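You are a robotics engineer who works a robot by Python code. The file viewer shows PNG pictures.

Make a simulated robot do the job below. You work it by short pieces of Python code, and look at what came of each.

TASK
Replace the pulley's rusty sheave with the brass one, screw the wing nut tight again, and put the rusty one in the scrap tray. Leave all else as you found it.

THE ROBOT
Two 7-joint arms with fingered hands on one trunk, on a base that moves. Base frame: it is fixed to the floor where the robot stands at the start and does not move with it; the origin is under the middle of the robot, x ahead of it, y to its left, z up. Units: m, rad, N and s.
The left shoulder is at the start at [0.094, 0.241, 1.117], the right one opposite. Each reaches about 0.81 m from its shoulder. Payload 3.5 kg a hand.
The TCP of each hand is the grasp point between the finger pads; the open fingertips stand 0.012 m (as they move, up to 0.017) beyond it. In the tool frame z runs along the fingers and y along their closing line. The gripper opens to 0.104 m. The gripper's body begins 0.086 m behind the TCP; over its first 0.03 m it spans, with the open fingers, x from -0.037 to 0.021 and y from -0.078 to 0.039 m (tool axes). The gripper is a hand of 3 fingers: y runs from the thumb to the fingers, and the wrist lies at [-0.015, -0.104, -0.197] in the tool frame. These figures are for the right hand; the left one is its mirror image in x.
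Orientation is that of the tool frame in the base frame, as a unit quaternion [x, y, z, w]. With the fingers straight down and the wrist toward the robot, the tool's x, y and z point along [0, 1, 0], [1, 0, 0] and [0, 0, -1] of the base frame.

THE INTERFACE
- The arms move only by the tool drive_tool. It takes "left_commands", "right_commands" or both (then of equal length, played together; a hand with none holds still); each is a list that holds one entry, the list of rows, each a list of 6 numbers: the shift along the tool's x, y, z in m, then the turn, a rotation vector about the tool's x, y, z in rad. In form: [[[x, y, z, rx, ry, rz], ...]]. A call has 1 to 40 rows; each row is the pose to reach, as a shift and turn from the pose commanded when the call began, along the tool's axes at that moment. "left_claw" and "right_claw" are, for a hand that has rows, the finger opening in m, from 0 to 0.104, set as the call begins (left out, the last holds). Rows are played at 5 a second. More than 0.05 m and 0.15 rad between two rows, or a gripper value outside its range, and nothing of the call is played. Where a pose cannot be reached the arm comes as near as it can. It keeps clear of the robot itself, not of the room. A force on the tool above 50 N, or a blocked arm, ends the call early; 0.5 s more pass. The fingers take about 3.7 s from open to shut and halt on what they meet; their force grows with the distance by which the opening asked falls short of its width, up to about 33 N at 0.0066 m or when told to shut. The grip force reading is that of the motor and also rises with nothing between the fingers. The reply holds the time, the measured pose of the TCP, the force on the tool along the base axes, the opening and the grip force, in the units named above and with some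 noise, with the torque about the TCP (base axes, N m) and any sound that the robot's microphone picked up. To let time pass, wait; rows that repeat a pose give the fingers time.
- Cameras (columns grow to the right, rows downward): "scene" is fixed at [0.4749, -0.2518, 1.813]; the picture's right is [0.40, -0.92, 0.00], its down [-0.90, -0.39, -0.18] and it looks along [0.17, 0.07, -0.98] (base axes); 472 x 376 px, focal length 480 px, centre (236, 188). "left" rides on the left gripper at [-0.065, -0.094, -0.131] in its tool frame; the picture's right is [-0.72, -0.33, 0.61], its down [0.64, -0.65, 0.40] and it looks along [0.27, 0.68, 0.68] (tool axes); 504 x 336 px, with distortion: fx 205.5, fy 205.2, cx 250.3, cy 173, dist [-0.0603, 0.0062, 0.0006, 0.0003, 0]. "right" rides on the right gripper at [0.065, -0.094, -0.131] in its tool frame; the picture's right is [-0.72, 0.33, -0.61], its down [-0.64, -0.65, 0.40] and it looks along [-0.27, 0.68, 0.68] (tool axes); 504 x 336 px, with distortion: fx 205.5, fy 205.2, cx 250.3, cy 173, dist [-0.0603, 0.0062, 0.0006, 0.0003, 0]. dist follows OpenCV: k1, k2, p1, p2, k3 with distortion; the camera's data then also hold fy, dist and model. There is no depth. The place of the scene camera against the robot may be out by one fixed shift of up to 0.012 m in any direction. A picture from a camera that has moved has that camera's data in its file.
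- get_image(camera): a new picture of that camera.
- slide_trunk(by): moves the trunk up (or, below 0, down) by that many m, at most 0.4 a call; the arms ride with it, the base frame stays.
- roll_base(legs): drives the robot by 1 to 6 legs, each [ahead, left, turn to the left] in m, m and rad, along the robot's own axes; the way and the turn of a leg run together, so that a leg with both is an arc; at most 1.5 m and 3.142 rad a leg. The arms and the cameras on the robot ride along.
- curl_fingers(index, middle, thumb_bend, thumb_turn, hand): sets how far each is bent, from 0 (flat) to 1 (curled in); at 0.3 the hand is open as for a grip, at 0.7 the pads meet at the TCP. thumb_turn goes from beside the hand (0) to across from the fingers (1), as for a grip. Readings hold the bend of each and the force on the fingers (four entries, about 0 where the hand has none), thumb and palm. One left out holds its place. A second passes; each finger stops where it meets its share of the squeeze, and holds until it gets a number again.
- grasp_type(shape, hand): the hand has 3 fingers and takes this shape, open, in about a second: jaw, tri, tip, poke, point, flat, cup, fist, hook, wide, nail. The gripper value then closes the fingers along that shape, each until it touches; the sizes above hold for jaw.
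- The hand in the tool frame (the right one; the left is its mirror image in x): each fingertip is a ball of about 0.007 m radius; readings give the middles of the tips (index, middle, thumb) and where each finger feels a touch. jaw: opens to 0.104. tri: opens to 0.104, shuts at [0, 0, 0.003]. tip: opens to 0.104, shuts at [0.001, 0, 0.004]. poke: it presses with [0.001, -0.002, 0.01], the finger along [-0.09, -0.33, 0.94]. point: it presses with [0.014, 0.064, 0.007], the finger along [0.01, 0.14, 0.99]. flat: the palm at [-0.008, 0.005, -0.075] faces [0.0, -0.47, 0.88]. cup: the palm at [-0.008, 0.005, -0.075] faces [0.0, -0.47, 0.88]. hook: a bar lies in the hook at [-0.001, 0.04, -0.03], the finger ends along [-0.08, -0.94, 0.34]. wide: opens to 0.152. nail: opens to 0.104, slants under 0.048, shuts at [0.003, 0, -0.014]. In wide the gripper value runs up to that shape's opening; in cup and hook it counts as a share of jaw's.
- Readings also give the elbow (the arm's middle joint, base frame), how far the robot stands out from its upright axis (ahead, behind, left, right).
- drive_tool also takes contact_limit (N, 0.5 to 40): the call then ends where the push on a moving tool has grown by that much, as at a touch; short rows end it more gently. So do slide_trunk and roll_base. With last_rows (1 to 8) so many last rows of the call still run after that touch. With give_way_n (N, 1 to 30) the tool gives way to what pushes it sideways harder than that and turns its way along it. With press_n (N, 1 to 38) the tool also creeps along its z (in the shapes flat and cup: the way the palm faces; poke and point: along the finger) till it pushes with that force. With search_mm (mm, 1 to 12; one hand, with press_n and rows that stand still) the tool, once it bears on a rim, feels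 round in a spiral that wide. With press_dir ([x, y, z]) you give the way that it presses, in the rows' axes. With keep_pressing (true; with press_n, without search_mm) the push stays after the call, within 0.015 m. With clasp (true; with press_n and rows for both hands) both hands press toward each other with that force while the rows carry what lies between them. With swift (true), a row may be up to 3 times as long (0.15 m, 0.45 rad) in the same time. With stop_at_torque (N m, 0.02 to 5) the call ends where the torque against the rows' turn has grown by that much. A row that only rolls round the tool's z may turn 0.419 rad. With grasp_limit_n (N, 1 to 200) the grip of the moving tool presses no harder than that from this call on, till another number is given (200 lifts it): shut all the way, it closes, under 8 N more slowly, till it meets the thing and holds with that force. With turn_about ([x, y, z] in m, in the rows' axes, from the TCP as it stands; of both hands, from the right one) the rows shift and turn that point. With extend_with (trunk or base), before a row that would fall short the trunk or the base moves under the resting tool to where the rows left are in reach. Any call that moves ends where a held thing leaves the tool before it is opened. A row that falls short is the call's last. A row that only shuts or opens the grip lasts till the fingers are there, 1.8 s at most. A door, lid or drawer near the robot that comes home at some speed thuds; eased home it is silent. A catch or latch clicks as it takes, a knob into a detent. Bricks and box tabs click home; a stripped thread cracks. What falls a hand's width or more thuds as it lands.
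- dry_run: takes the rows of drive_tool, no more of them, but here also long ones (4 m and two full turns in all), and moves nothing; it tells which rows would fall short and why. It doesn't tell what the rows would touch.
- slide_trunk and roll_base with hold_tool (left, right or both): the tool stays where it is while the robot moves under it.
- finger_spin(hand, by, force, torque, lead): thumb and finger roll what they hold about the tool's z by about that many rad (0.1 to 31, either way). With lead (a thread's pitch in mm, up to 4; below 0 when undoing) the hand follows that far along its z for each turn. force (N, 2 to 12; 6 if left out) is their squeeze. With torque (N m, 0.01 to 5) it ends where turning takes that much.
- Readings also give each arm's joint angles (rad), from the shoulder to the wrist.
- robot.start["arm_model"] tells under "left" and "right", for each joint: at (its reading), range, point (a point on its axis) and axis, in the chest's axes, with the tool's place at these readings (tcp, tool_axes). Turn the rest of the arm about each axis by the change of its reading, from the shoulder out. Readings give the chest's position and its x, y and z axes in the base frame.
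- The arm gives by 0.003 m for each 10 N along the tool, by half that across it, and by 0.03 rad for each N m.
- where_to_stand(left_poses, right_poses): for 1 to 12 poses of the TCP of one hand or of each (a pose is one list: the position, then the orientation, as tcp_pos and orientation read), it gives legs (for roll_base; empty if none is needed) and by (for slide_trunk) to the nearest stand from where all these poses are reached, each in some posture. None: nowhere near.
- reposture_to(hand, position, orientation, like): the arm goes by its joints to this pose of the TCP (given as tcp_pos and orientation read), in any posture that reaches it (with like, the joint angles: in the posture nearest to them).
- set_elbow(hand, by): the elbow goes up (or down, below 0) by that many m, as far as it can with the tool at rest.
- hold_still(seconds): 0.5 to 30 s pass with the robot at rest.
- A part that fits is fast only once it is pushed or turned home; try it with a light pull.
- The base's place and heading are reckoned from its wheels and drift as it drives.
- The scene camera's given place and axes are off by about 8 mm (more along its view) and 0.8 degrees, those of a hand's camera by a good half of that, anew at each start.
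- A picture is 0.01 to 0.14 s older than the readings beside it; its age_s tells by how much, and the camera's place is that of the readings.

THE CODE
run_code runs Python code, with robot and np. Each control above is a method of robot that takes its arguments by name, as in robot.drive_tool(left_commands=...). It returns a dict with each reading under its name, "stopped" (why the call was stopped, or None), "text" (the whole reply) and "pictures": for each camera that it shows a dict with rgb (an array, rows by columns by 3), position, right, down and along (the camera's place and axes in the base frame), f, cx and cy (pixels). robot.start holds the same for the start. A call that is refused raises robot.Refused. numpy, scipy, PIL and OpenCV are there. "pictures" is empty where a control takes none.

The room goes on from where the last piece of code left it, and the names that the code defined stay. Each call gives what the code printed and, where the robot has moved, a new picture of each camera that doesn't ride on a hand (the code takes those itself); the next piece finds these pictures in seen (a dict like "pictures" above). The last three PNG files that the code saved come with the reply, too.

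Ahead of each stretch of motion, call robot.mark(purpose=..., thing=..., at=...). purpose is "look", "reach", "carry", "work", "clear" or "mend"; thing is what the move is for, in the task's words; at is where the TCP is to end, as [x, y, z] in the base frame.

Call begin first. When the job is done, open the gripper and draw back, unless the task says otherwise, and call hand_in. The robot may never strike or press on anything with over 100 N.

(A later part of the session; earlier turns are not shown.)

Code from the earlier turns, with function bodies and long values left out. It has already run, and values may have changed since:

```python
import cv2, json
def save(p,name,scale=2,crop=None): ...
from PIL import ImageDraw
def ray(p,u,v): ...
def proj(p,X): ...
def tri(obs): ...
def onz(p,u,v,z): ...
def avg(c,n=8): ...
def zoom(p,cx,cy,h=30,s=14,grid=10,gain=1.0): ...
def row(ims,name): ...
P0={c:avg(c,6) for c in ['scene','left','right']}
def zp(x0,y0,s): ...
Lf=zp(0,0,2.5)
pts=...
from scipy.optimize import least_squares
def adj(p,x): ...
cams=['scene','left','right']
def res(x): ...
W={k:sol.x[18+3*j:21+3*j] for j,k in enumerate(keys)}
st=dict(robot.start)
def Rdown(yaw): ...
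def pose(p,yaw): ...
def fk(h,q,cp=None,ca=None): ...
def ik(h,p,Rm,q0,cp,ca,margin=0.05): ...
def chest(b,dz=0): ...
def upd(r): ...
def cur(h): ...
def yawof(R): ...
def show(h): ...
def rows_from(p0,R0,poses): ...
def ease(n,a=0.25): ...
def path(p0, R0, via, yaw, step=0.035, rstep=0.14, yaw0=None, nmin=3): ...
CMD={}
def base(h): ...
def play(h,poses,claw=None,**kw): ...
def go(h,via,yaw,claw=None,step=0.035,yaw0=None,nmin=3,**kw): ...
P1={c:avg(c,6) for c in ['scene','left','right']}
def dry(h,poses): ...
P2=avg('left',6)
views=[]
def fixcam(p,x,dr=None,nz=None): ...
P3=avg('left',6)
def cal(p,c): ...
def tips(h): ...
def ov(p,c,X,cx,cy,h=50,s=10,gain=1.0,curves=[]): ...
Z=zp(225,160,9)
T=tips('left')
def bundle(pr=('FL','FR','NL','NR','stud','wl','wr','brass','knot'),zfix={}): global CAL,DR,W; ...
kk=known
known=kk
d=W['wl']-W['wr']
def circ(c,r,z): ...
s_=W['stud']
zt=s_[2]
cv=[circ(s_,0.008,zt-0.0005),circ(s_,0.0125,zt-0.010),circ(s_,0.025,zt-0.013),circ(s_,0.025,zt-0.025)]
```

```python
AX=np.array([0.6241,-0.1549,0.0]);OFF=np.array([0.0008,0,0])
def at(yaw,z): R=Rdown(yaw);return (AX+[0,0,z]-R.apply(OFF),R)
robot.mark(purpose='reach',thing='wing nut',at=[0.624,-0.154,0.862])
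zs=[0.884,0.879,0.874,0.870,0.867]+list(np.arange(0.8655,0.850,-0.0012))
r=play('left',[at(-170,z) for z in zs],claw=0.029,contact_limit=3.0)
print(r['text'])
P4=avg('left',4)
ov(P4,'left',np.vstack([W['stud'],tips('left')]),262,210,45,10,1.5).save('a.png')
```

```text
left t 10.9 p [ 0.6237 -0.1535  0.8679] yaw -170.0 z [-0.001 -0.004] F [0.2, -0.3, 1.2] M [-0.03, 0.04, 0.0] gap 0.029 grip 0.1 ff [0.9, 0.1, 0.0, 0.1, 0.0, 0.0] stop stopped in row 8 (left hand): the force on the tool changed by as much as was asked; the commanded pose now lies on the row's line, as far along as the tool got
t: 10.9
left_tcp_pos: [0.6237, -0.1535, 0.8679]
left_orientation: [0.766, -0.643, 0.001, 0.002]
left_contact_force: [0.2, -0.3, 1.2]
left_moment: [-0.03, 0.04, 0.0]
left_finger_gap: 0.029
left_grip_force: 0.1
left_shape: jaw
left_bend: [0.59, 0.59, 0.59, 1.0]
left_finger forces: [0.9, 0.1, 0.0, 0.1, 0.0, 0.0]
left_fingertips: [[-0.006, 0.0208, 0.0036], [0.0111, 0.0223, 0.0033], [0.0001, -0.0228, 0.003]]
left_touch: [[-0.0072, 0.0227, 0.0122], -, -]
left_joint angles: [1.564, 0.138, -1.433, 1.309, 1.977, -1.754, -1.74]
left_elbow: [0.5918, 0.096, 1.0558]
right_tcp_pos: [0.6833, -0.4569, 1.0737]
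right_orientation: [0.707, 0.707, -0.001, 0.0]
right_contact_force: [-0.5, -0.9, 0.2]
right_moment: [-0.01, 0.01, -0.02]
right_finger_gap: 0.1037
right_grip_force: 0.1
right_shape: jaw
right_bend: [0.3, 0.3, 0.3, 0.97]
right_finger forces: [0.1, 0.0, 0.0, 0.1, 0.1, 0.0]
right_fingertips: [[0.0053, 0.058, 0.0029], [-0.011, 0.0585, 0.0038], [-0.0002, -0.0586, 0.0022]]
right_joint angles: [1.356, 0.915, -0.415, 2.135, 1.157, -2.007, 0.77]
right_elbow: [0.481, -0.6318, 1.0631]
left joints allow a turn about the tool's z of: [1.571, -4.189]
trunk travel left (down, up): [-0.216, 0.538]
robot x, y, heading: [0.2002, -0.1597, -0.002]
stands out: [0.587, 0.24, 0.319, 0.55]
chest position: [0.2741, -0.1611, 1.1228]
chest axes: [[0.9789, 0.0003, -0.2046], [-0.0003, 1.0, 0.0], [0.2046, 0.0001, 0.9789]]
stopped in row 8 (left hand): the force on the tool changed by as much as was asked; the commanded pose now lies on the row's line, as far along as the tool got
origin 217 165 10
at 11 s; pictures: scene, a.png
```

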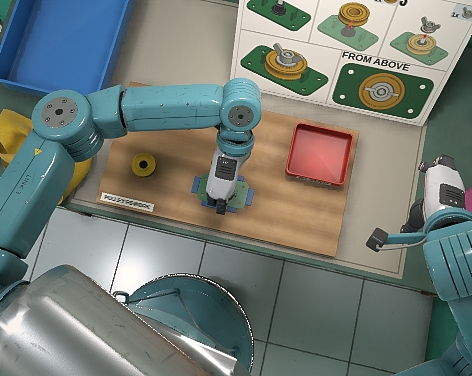

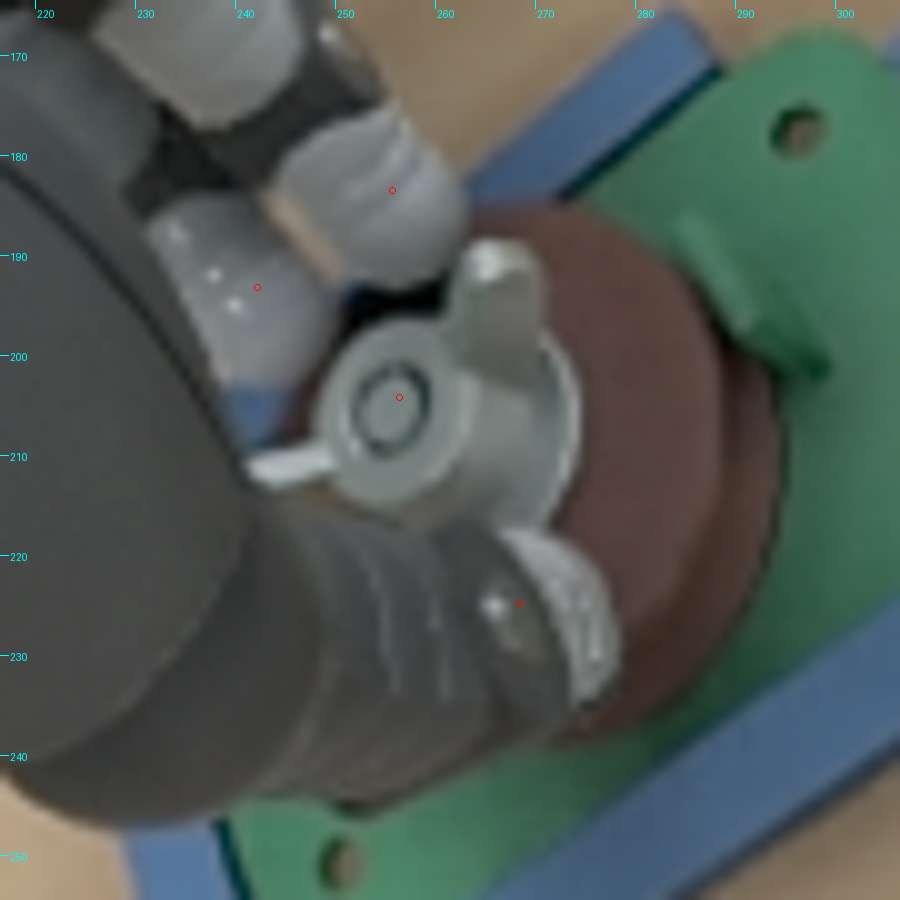

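```python
p,R=at(-170,0.8675);CMD['left']=(p,R)
robot.mark(purpose='reach',thing='wing nut',at=[0.624,-0.154,0.869])
ZG=0.869
r=play('left',[at(-170,ZG)]*4,claw=0.0)
print(r['text'].split('right_tcp')[0])
P5=avg('left',4)
ov(P5,'left',np.vstack([W['stud'],tips('left')]),262,210,45,10,1.5).save('a.png')
```

```text
left t 12.2 p [ 0.6224 -0.1532  0.8685] yaw -169.9 z [-0.004 -0.005] F [-1.7, 0.5, 0.7] M [-0.04, 0.28, 0.03] gap 0.0103 grip 27.7 ff [19.8, 10.5, 0.0, 0.1, 27.1, 0.0] stop None
t: 12.2
left_tcp_pos: [0.6224, -0.1532, 0.8685]
left_orientation: [0.766, -0.642, 0.0, 0.003]
left_contact_force: [-1.7, 0.5, 0.7]
left_mean force: [-1.02, 0.44, 0.5]
left_moment: [-0.04, 0.28, 0.03]
left_finger_gap: 0.0103
left_grip_force: 27.7
left_shape: jaw
left_bend: [0.68, 0.66, 0.65, 1.0]
left_finger forces: [19.8, 10.5, 0.0, 0.1, 27.1, 0.0]
left_fingertips: [[-0.0061, 0.0096, 0.0044], [0.0108, 0.0131, 0.0039], [-0.0018, -0.013, 0.0024]]
left_touch: [[-0.0029, 0.0101, 0.0099], [0.007, 0.0111, 0.0118], [0.0005, -0.0077, 0.0021]]
left_joint angles: [1.564, 0.138, -1.429, 1.309, 1.981, -1.756, -1.738]
left_elbow: [0.5931, 0.0924, 1.0587]

origin 217 165 10
at 12 s; pictures: scene, a.png
```

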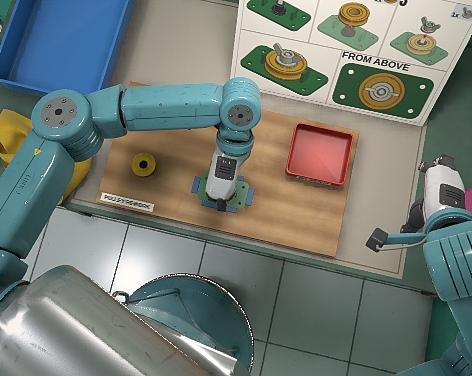

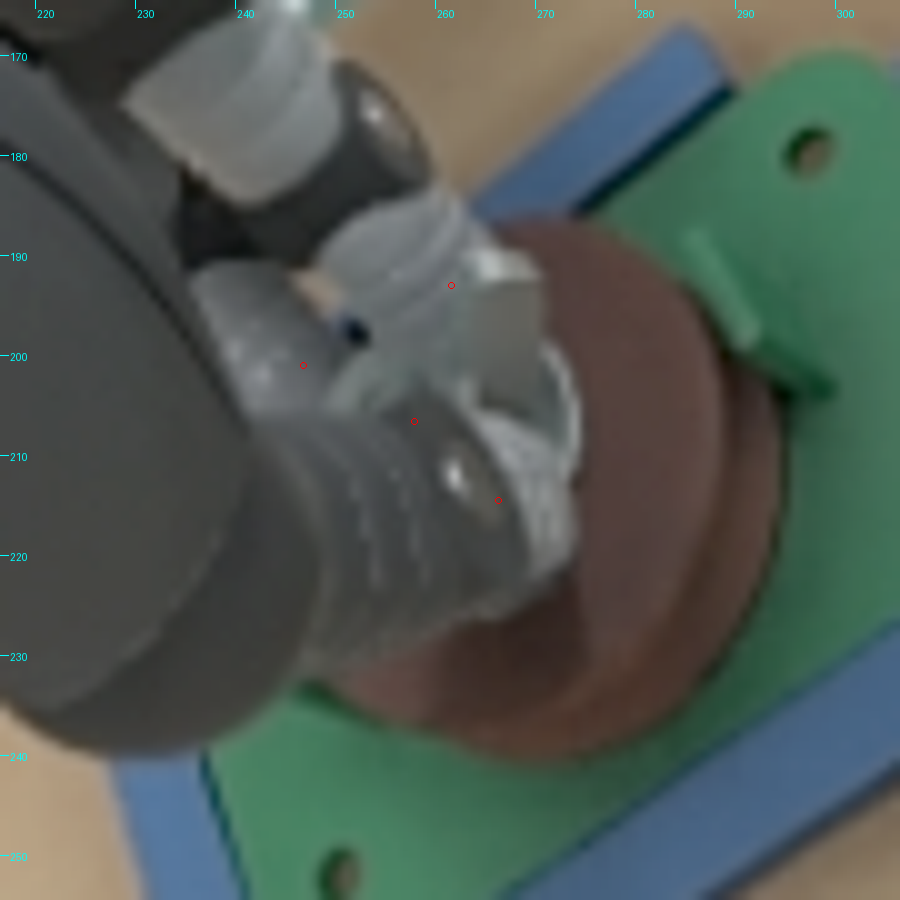

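```python
robot.mark(purpose='work',thing='wing nut',at=[0.624,-0.154,0.869])
r=play('left',[at(y,ZG+0.0003*(y+170)/40) for y in [-166,-159,-151,-143,-135,-130]])
print(r['text'].split('right_tcp')[0]);print(r['text'].split('chest axes')[1])
P5=avg('left',4)
HO=lambda:np.array([W[k] for k in['FL','FR','NL','NR','stud']])
ov(P5,'left',np.vstack([HO(),tips('left')]),268,210,55,9,1.5).save('a.png')
```

```text
left t 14.2 p [ 0.6199 -0.1519  0.8691] yaw -130.1 z [-0.013 -0.002] F [-7.4, 5.1, 0.7] M [-0.11, 0.35, -0.16] gap 0.0075 grip 33.1 ff [30.5, 18.6, 0.1, 0.1, 32.4, 0.1] stop None
t: 14.2
left_tcp_pos: [0.6199, -0.1519, 0.8691]
left_orientation: [0.939, -0.343, -0.006, 0.003]
left_contact_force: [-7.4, 5.1, 0.7]
left_moment: [-0.11, 0.35, -0.16]
left_finger_gap: 0.0075
left_grip_force: 33.1
left_shape: jaw
left_bend: [0.7, 0.63, 0.65, 1.0]
left_finger forces: [30.5, 18.6, 0.1, 0.1, 32.4, 0.1]
left_fingertips: [[-0.0077, 0.0075, 0.0028], [0.0058, 0.0151, 0.0038], [0.0085, -0.0115, 0.0001]]
left_touch: [[-0.0041, 0.0088, 0.0104], [0.0041, 0.0136, 0.0118], [0.0063, -0.0074, 0.0009]]
left_joint angles: [1.511, 0.387, -1.386, 1.623, 1.911, -1.358, -1.105]
left_elbow: [0.5759, 0.166, 1.0466]

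: [[0.9789, 0.0002, -0.2044], [-0.0003, 1.0, -0.0004], [0.2044, 0.0004, 0.9789]]
origin 213 155 9
at 14 s; pictures: scene, a.png
```

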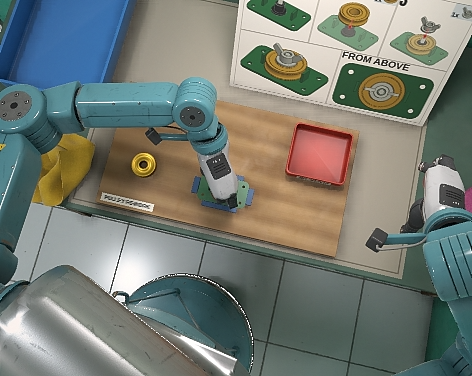

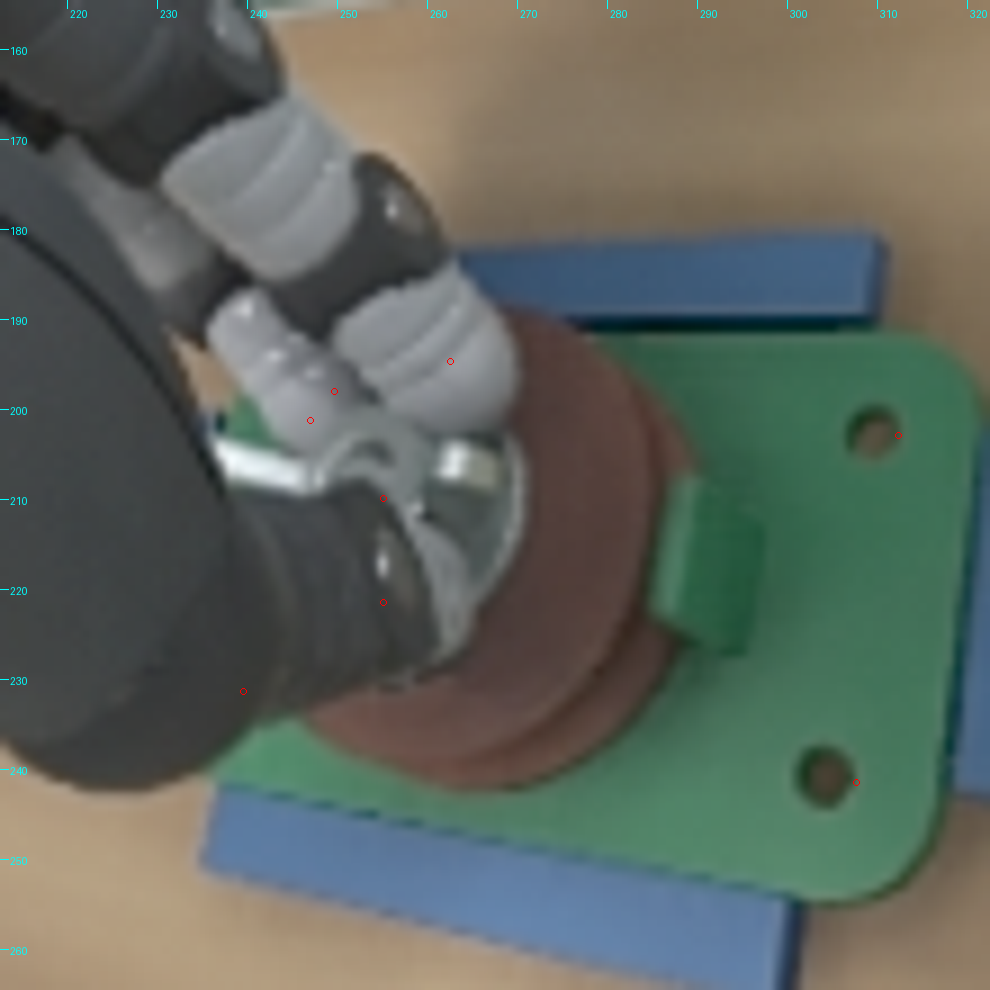

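```python
Z=zp(217,165,10)
views.append(('left',P4,False,dict(NL=Z(798,130),FR=Z(342,865),stud=Z(391,411),wl=Z(487,258))))
known=[]
bundle(zfix={'stud':(0.8693,0.0005)})
def wingang(p,uv,dz=0,c='left'):
    X=onz(cal(p,c),*uv,W['wl'][2]+dz);d=X-W['stud'];return np.degrees(np.arctan2(d[1],d[0])).round(1),np.linalg.norm(d[:2]).round(4)
Z=zp(213,155,9)
print(wingang(P5,Z(455,462)),wingang(P5,Z(222,452)))
for k,uv in [('NL',Z(872,432)),('FL',Z(824,777))]:print(k,(onz(cal(P5,'left'),*uv,W[k][2])-W[k]).round(4))
ov(P5,'left',np.vstack([HO(),W['wl'],W['wr'],tips('left')]),268,210,55,9,1.5).save('a.png')
```

```text
cost 38.17830864379685 121 drift [-0.001  -0.0017  0.0003]
{'scene': array([-0.0039,  0.0024,  0.0047,  0.0013,  0.0012,  0.0093]), 'left': array([-0.0055,  0.0032, -0.0111, -0.0054,  0.0085,  0.0008]), 'right': array([-0.0008, -0.0039,  0.0002,  0.0084,  0.001 ,  0.0004])}
FL [ 0.6344 -0.1137  0.8389] [0.0005 0.0005 0.0008]
FR [ 0.6479 -0.1906  0.8392] [0.0005 0.0005 0.0008]
NL [ 0.6008 -0.1194  0.8392] [0.0005 0.0005 0.0007]
NR [ 0.6139 -0.1963  0.839 ] [0.0006 0.0006 0.0009]
stud [ 0.6243 -0.155   0.869 ] [0.0005 0.0005 0.0005]
wl [ 0.6212 -0.1386  0.8762] [0.0005 0.0005 0.0006]
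wr [ 0.6269 -0.1708  0.8761] [0.0005 0.0005 0.0007]
brass [0.6102 0.0159 0.8492] [0.0009 0.0009 0.0012]
knot [ 0.721  -0.0365  0.8377] [0.0006 0.0006 0.0013]
(np.float64(109.4), np.float64(0.0139)) (np.float64(-88.7), np.float64(0.0159))
NL [-0.0002 -0.0026  0.    ]
FL [ 0.0001 -0.0031  0.    ]
origin 213 155 9
at 14 s; pictures: a.png
```

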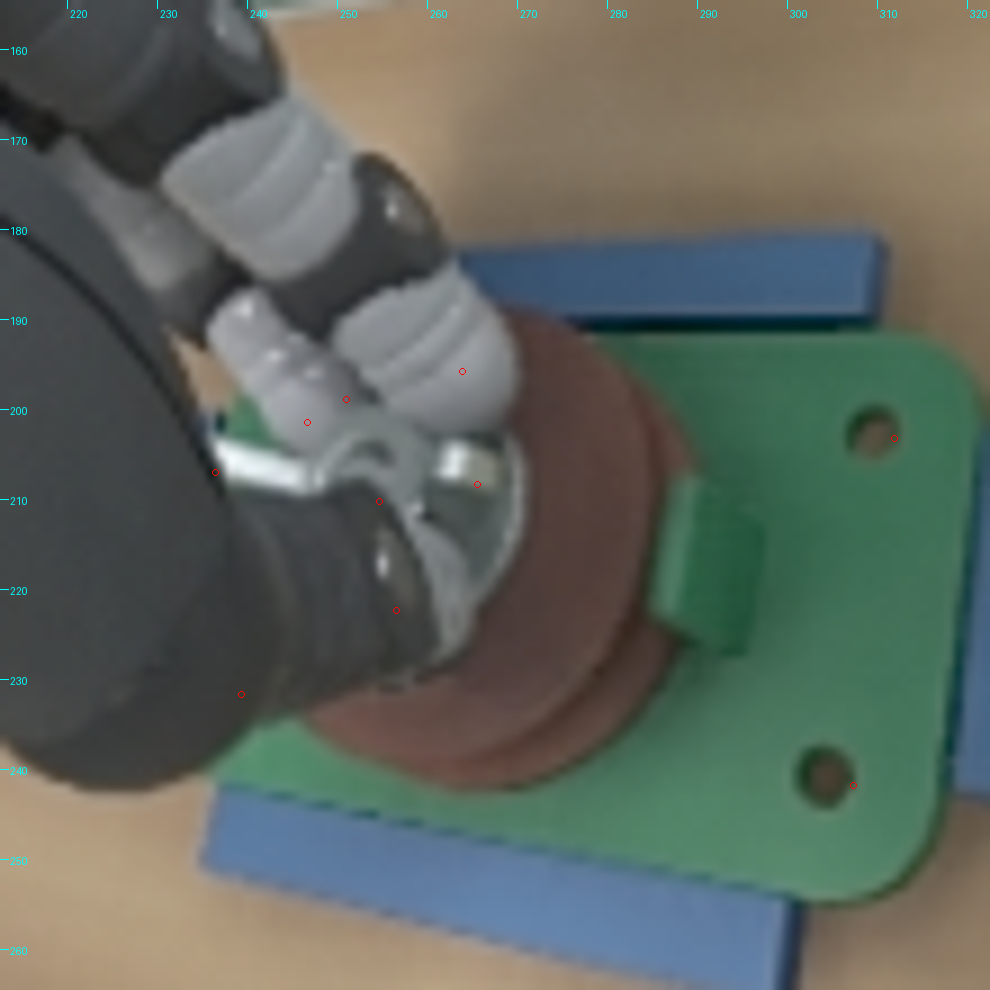

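```python
Z3=zp(225,160,9);Z4=zp(217,165,10);Z5=zp(213,155,9)
for p,uv in [(P3,Z3(622,122)),(P4,Z4(675,10)),(P5,Z5(877,230)),(P3,Z3(438,1008)),(P5,Z5(197,860))]:
    print(onz(cal(p,'left'),*uv,0.841).round(4))
sc=avg('scene',4)
row([zoom(P0['scene'],222,190,35,10),zoom(sc,222,190,35,10)],'a.png')
save(P5,'l.png',2.5);print(proj(cal(P5,'left'),[W['knot'],W['brass']])*2.5+1.25)
```

```text
[ 0.5801 -0.1251  0.841 ]
[ 0.5816 -0.1265  0.841 ]
[ 0.5797 -0.1269  0.841 ]
[ 0.668  -0.1829  0.841 ]
[ 0.667  -0.1866  0.841 ]
[[ 972.4229212  1097.30336773]
 [1412.41019156  671.80729864]]
at 14 s; pictures: a.png, l.png
```

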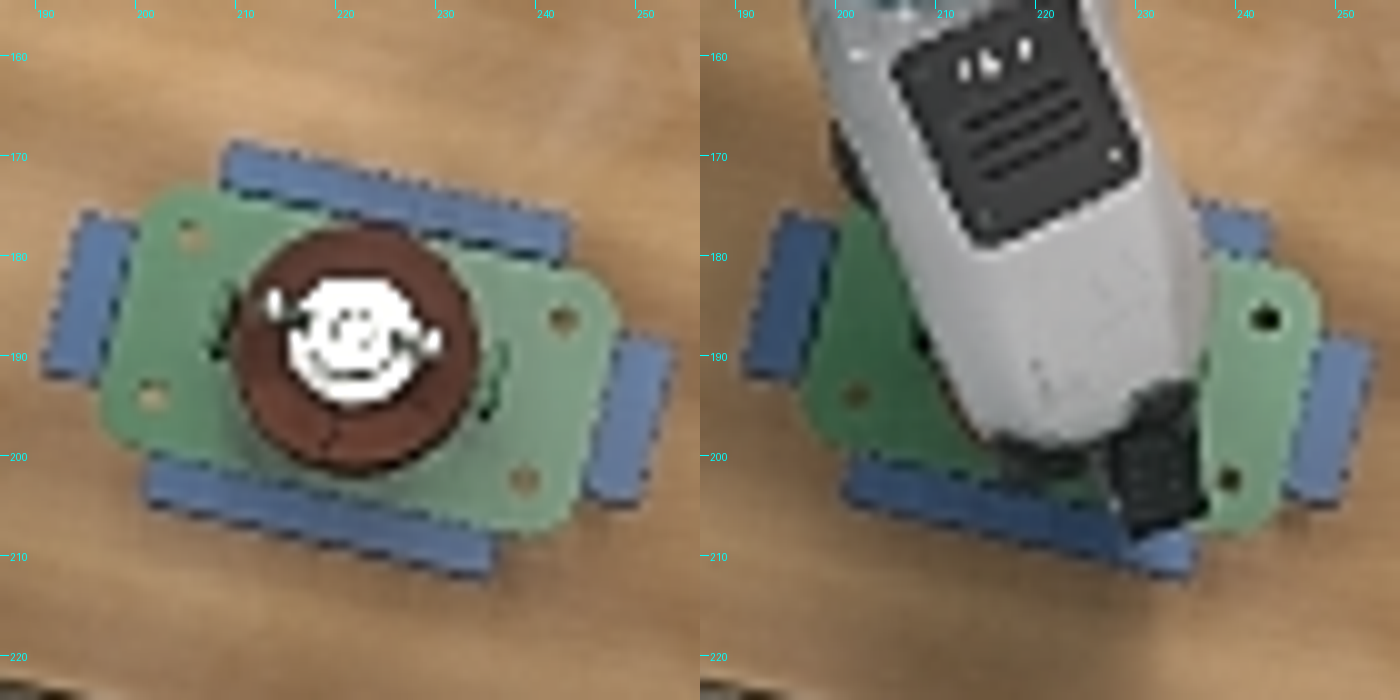

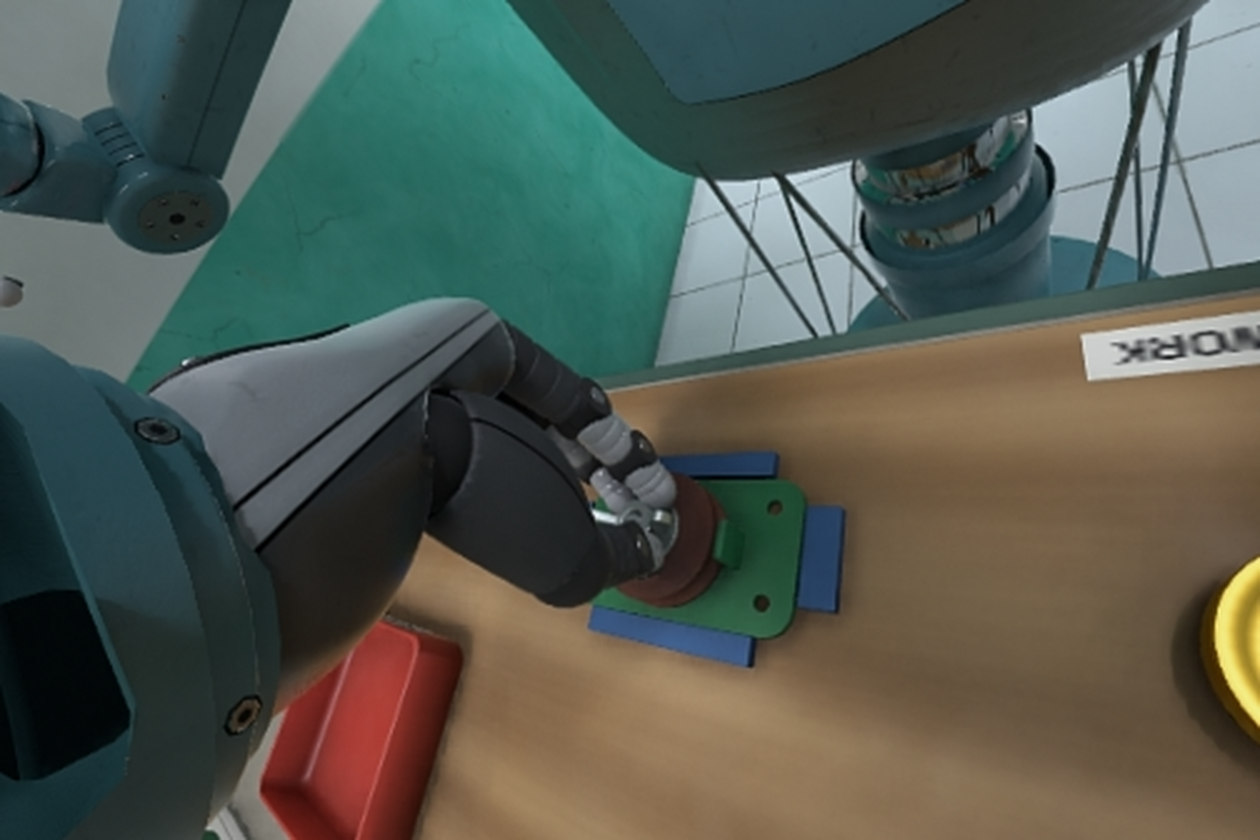

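```python
OFF=np.array([0.003,0,0])
r=play('left',[at(y,0.8688) for y in [-126,-119,-111,-103,-95,-90]])
def brief(r,h='left'):
    print({k[len(h)+1:]:r[k] for k in r if k in[h+'_fingertips',h+'_touch',h+'_mean force']});print(r['text'].split('chest axes')[1].split('\n')[1:])
brief(r)
P6=avg('left',4)
ov(P6,'left',np.vstack([HO(),W['wl'],W['wr'],tips('left')]),268,210,55,9,1.5).save('a.png')
```

```text
left t 15.9 p [ 0.6178 -0.1546  0.8703] yaw -90.1 z [-0.    -0.004] F [-7.6, 4.5, 7.1] M [0.08, -0.14, -0.15] gap 0.0055 grip 33.2 ff [6.3, 21.3, 0.0, 0.1, 42.2, 0.0] stop None
{'fingertips': [[-0.0048, -0.0087, -0.0041], [0.0105, 0.016, 0.0052], [0.0133, -0.0017, -0.0023]], 'touch': [[0.0, -0.01, -0.002], [0.0127, 0.0142, 0.0062], [0.013, -0.0038, 0.005]]}
[]
origin 213 155 9
at 16 s; pictures: scene, a.png
```

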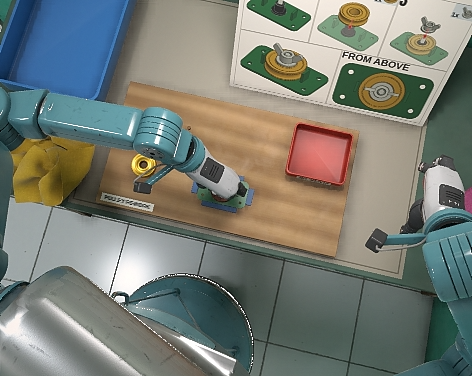

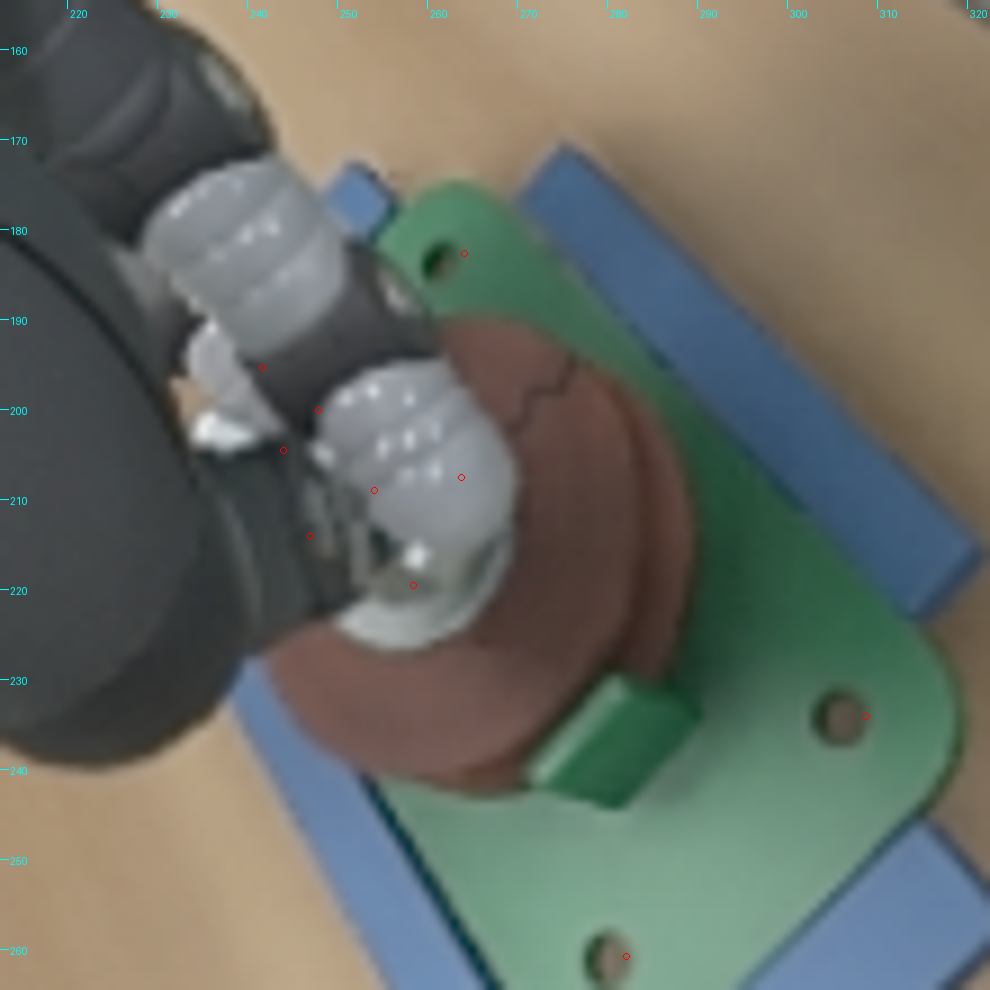

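```python
def wings(p,a,b,dz=0):
    q=cal(p,'left');A=onz(q,*a,W['wl'][2]+dz);B=onz(q,*b,W['wl'][2]+dz);d=A-B
    return round(np.degrees(np.arctan2(d[1],d[0])),1),np.linalg.norm(d).round(4),((A+B)/2).round(4)
print(wings(P6,Z5(416,553),Z5(207,425)))
robot.mark(purpose='mend',thing='wing nut',at=[0.619,-0.153,0.8705])
pz=[CMD['left']]*2
for y,o,z in [(-96,0.004,0.8695),(-104,0.005,0.8703),(-112,0.005,0.8703)]:
    OFF=np.array([o,0,0]);pz.append(at(y,z))
r=play('left',pz,claw=0.019);brief(r)
P7=avg('left',4)
ov(P7,'left',np.vstack([HO(),tips('left')]),268,210,55,9,1.5).save('a.png')
```

```text
(np.float64(119.0), np.float64(0.0327), array([ 0.6275, -0.1555,  0.8762]))
left t 18.9 p [ 0.6184 -0.1514  0.8704] yaw -112.1 z [ 0.003 -0.005] F [-0.3, -0.2, -0.1] M [-0.04, -0.03, -0.03] gap 0.0191 grip 0.1 ff [0.0, 0.0, 0.1, 0.0, 0.0, 0.1] stop None
{'fingertips': [[-0.0057, 0.0172, 0.0041], [0.0109, 0.017, 0.0037], [0.0006, -0.0181, 0.0022]]}
[]
origin 213 155 9
at 19 s; pictures: scene, a.png
```

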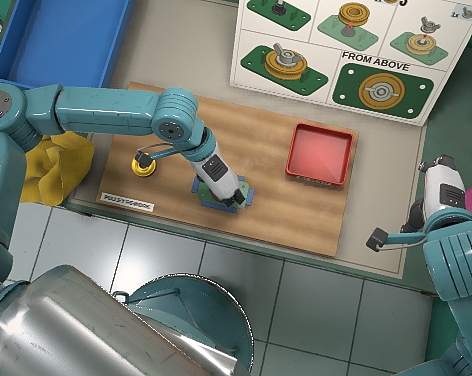

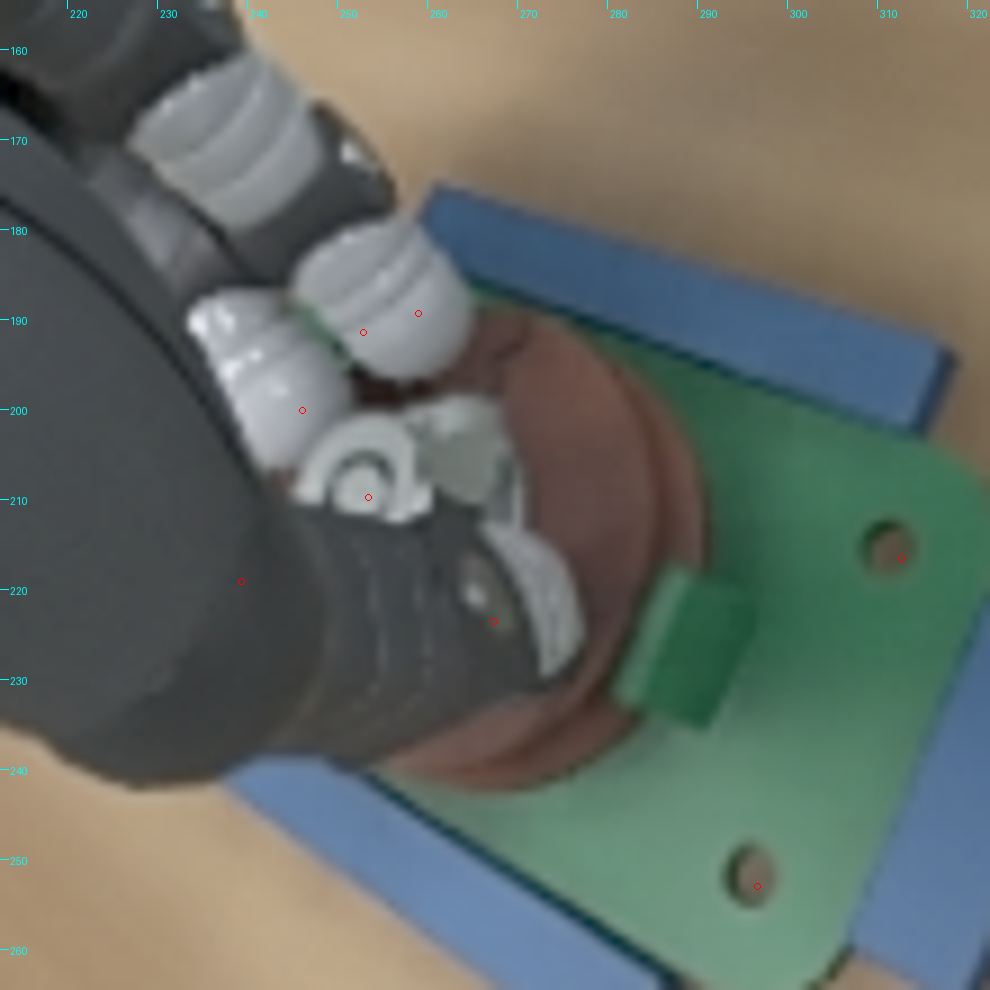

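```python
print(wingang(P7,Z5(440,420)))
robot.mark(purpose='work',thing='wing nut',at=[0.620,-0.158,0.8703])
r=play('left',[at(y,0.8703) for y in [-108,-100,-92,-84,-76,-68,-60,-52,-47]],claw=0.016);brief(r)
P8=avg('left',4)
ov(P8,'left',np.vstack([HO(),tips('left')]),268,210,55,9,1.5).save('a.png')
```

```text
(np.float64(143.1), np.float64(0.0139))
left t 21.3 p [ 0.6203 -0.157   0.8703] yaw -47.0 z [ 0.003 -0.001] F [-0.4, -3.1, -0.8] M [0.01, 0.04, -0.04] gap 0.0158 grip 0.1 ff [0.1, 2.0, 0.0, 0.1, 0.0, 0.0] stop None
{'fingertips': [[-0.0059, 0.0155, 0.0037], [0.0108, 0.0153, 0.0039], [-0.0005, -0.0162, 0.003]], 'touch': [None, [0.0145, 0.0102, 0.0041], None]}
[]
origin 213 155 9
at 21 s; pictures: scene, a.png
```

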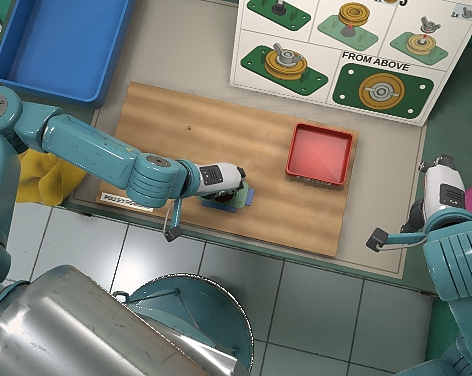

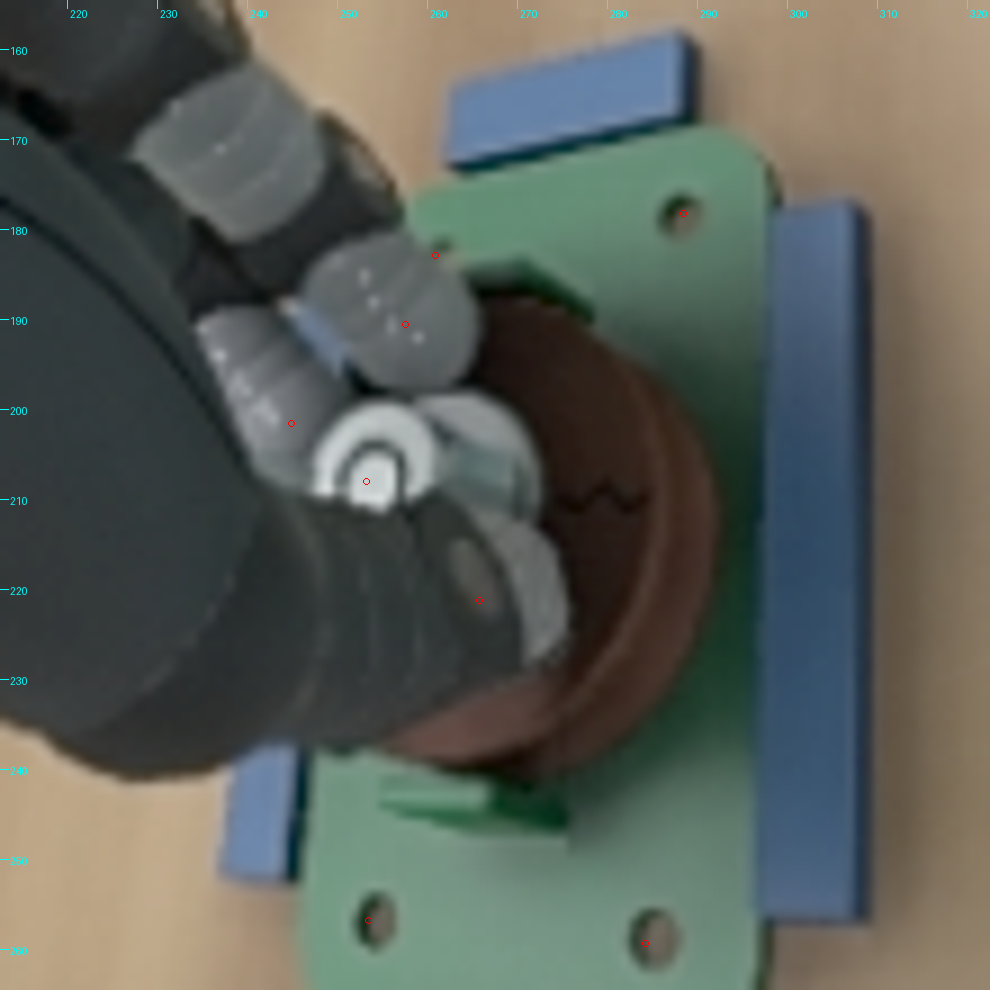

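```python
def sweep(y0,y1,z0,z1,rs):
    n=int(np.ceil(np.radians(abs(y1-y0))/rs/0.8))
    return [at(y0+u*(y1-y0),z0+u*(z1-z0)) for u in ease(n,0.2)]
AX=np.array([0.6243,-0.155,0])
try:
    r=play('left',sweep(-47,45,0.8703,0.8707,0.28));print('fast rows ok')
except robot.Refused as e:
    print(e)
    r=play('left',sweep(-47,45,0.8703,0.8707,0.148))
brief(r);print(st['left_joint angles'])
P9=avg('left',4)
ov(P9,'left',np.vstack([HO(),tips('left')]),268,210,55,9,1.5).save('a.png')
```

```text
left t 23.4 p [ 0.6275 -0.1577  0.8696] yaw 44.8 z [0. 0.] F [1.3, -0.4, -0.2] M [-0.01, -0.01, -0.05] gap 0.0159 grip 0.1 ff [0.0, 2.0, 0.0, 0.0, 0.5, 0.1] stop None
fast rows ok
{'fingertips': [[-0.0059, 0.0155, 0.0037], [0.0119, 0.015, 0.0033], [-0.0005, -0.0162, 0.003]], 'touch': [None, [0.0151, 0.0098, 0.0035], [-0.0036, -0.011, 0.0035]]}
[]
[1.765, -0.002, -1.73, 1.859, 1.197, -1.99, 2.606]
origin 213 155 9
at 23 s; pictures: scene, a.png
```

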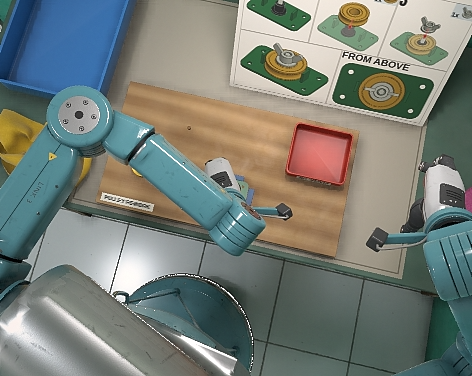

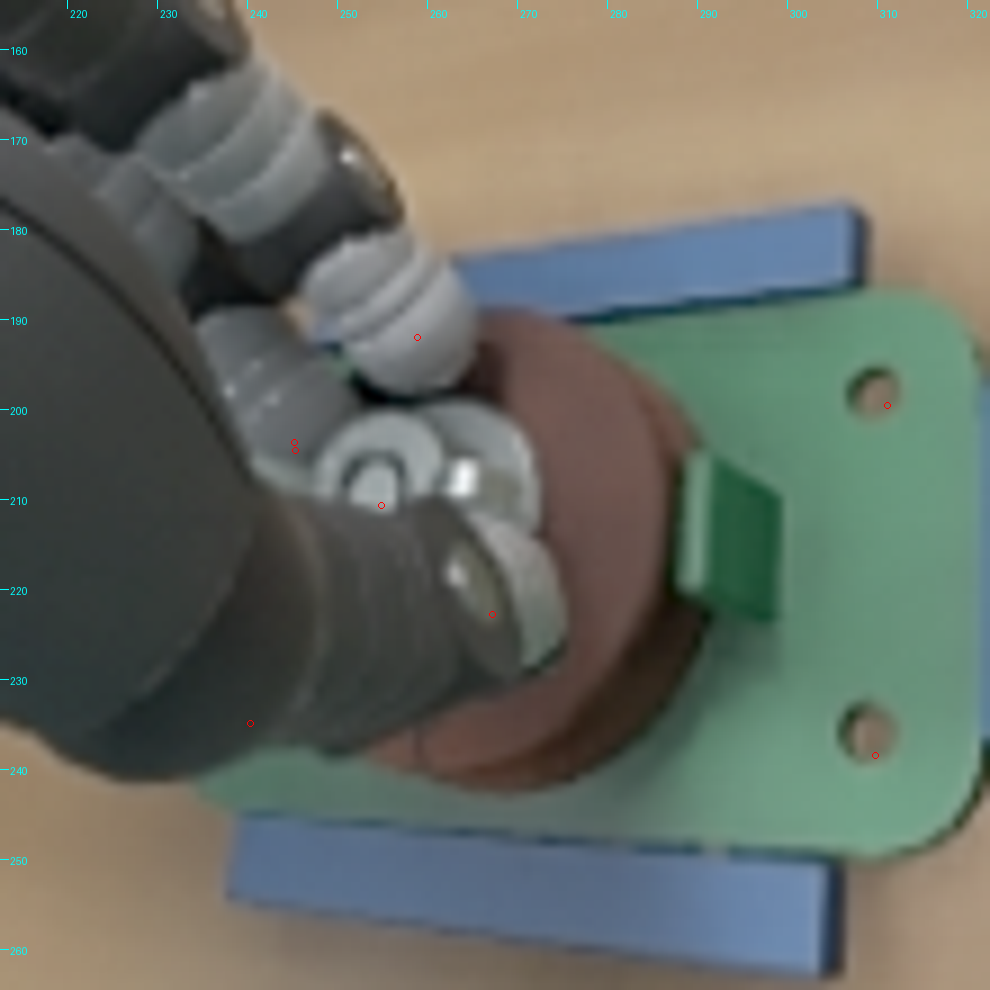

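```python
def back(y0,y1,z0,z1,lift=0.023):
    sg=np.sign(y1-y0);T=abs(y1-y0)
    a=[5,17,36,58]+list(np.linspace(58,T-14,7)[1:])+[T-4,T,T]
    h=[0.002,0.009,0.017,0.022]+[0.023]*6+[0.019,0.010,0.002]
    return [at(y0+sg*x,z0+(z1-z0)*x/T+hh*lift/0.023) for x,hh in zip(a,h)]
ZN=0.8707;shots=[P9]
def undo(dz=0.0007):
    global ZN
    robot.mark(purpose='work',thing='wing nut',at=[float(v) for v in at(45,ZN+dz)[0]])
    r=play('left',back(45,-155,ZN,ZN)+sweep(-155,45,ZN,ZN+dz,0.30));ZN+=dz
    brief(r);shots.append(avg('left',5));return r
try:
    undo()
    row([zoom(p,265,212,35,11,gain=1.4) for p in shots[-2:]],'a.png')
except robot.Refused as e: print(e)
```

```text
row 2 steps farther than a row can; nothing moved
at 23 s; pictures: scene
```

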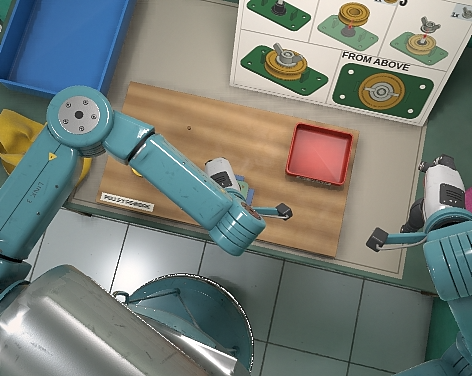

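```python
def back(y0,y1,z0,z1,lift=0.023):
    sg=np.sign(y1-y0);T=abs(y1-y0)
    up=[at(y0+sg*x,z0+h*lift) for x,h in [(5,0.2),(13.4,0.65),(21.8,1)]]
    dn=[at(y1-sg*x,z1+h*lift) for x,h in [(11,1),(3,0.68),(0,0.25),(0,0.02)]]
    a0,a1=y0+sg*21.8,y1-sg*11
    w=np.array([0.7]+[1]*7+[0.7]);u=np.cumsum(w)/w.sum()
    mid=[(up[-1][0]+(dn[0][0]-up[-1][0])*(i+1)/len(u),Rdown(a0+(a1-a0)*x)) for i,x in enumerate(u)]
    return up+mid+dn[1:]
try:
    undo()
    row([zoom(p,265,212,35,11,gain=1.4) for p in shots[-2:]],'a.png')
except robot.Refused as e: print(e)
```

```text
left t 30.0 p [ 0.6276 -0.1579  0.8708] yaw 45.1 z [0.003 0.001] F [1.3, -0.5, -2.3] M [-0.02, 0.0, -0.01] gap 0.0158 grip 0.1 ff [0.0, 1.8, 0.0, 0.0, 0.9, 0.1] stop None
{'fingertips': [[-0.0059, 0.0155, 0.0037], [0.0116, 0.0147, 0.0039], [-0.0005, -0.0162, 0.003]], 'touch': [None, [0.0145, 0.0113, 0.0042], [-0.0054, -0.0108, 0.0032]]}
[]
at 30 s; pictures: scene, a.png
```

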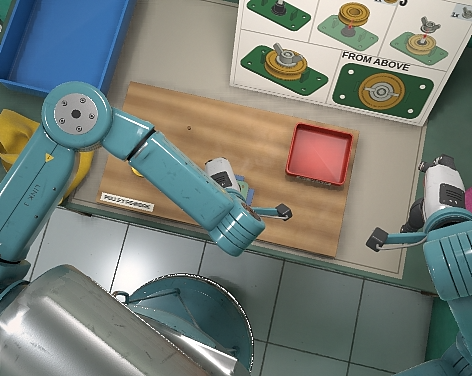

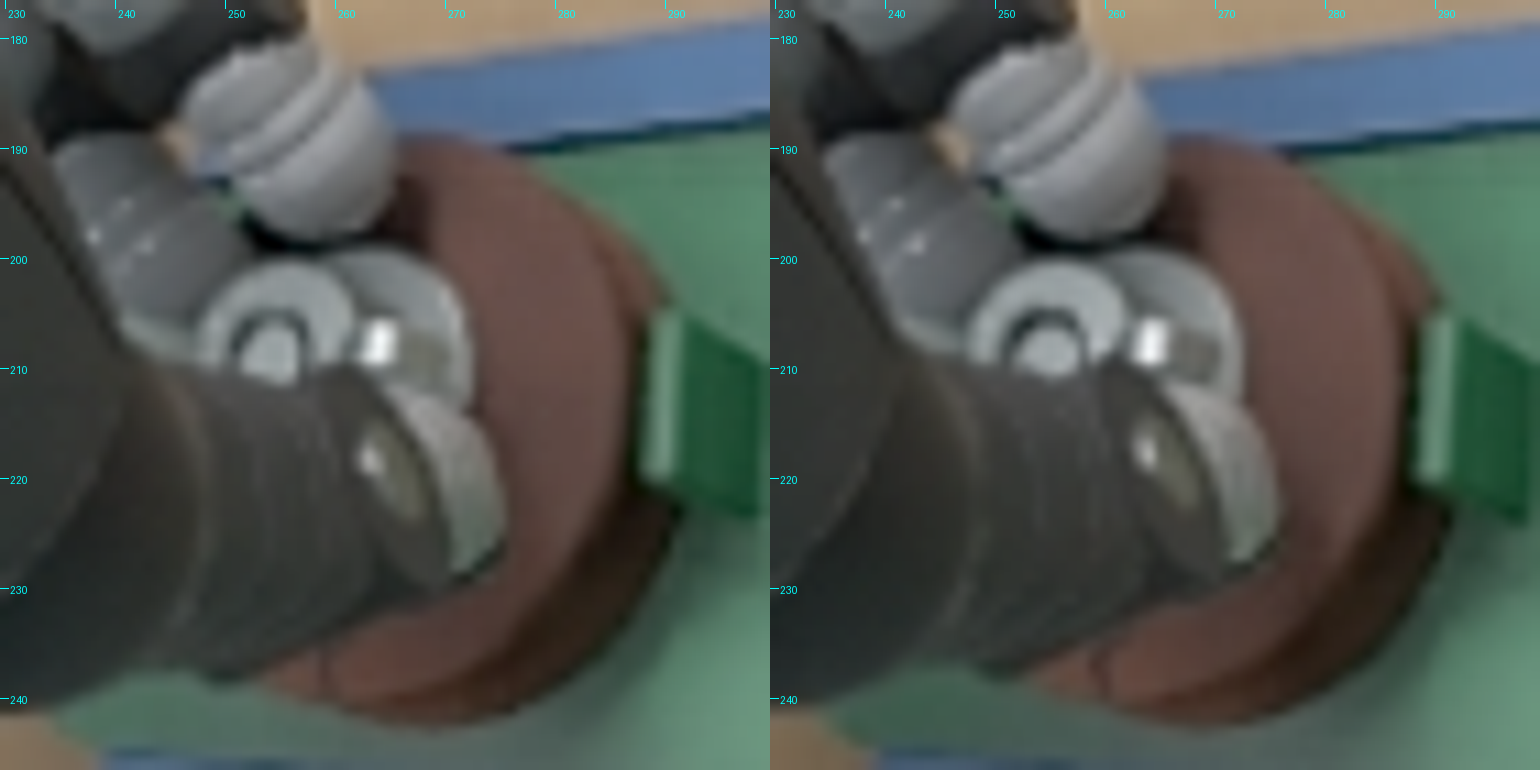

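```python
def shift(a,b,box):
    from scipy.ndimage import map_coordinates
    x0,y0,x1,y1=box;yy,xx=np.mgrid[y0:y1,x0:x1]
    A=a['rgb'].astype(float)[y0:y1,x0:x1];B=b['rgb'].astype(float)[y0-15:y1+15,x0-15:x1+15]
    def f(s):
        C=np.stack([map_coordinates(B[...,c],[yy-y0+15+s[1],xx-x0+15+s[0]],order=3) for c in range(3)],-1)
        return (C/C.mean()-A/A.mean()).ravel()
    s0=min([(i,j) for i in range(-6,7) for j in range(-3,4)],key=lambda s:(f(s)**2).sum())
    return least_squares(f,np.array(s0,float)+0.01).x.round(2)
def report():
    for i,p in enumerate(shots):
        w=shift(shots[0],p,(261,204,268,210));h=shift(shots[0],p,(251,199,262,204));s=shift(shots[0],p,(251,206,258,210));g=shift(shots[0],p,(283,202,300,224))
        print(i,'wing',w,'hub',h,'stud',s,'guard',g)
for i in range(2):
    r=undo()
    if r['stopped'] or r['left_finger forces'][1]+r['left_finger forces'][4]<1.0:break
report()
row([zoom(p,265,212,35,11,gain=1.4) for p in shots[-2:]],'a.png')
q=cal(P9,'left')
for X in [W['stud'],W['wr'],W['stud']+[0.005,-0.028,-0.02]]:print(np.diff(proj(q,[X,X+[0,0,0.001]]),axis=0))
```

```text
left t 36.5 p [ 0.6277 -0.1579  0.8711] yaw 45.1 z [ 0.002 -0.001] F [0.5, 0.9, 1.3] M [0.03, 0.01, -0.02] gap 0.0154 grip 0.0 ff [0.0, 2.2, 0.0, 0.0, 1.2, 0.0] stop None
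{'fingertips': [[-0.0059, 0.0155, 0.0037], [0.0108, 0.0132, 0.0037], [-0.0005, -0.0162, 0.003]], 'touch': [None, [0.0134, 0.0108, 0.0058], [-0.0045, -0.0113, 0.0029]]}
[]
left t 43.3 p [ 0.6267 -0.1595  0.8718] yaw 45.0 z [0. 0.] F [-1.1, -2.7, 0.4] M [0.01, -0.02, -0.05] gap 0.0141 grip 5.6 ff [1.3, 2.6, 0.1, 0.1, 5.7, 0.1] stop None
{'fingertips': [[-0.0063, 0.0085, 0.0027], [0.0108, 0.0132, 0.0037], [-0.0001, -0.0128, 0.0017]], 'touch': [[-0.0012, 0.0062, 0.0024], [0.0086, 0.0104, 0.0076], [-0.0012, -0.0084, 0.0025]]}
[]
0 wing [-0.  0.] hub [ 0. -0.] stud [ 0. -0.] guard [ 0. -0.]
1 wing [ 0.2  -0.16] hub [ 0.12 -0.01] stud [0.56 0.26] guard [0.33 0.24]
2 wing [ 0.02 -0.75] hub [-0.31 -0.05] stud [ 4.94 -2.21] guard [0.54 0.38]
3 wing [ 0.57 -2.61] hub [-0.77  0.15] stud [-0.69 -6.31] guard [ 1.21 -0.27]
[[-0.66985998 -0.30900068]]
[[-0.68513217 -0.34739103]]
[[-0.52473787 -0.29224283]]
at 43 s; pictures: scene, a.png
```

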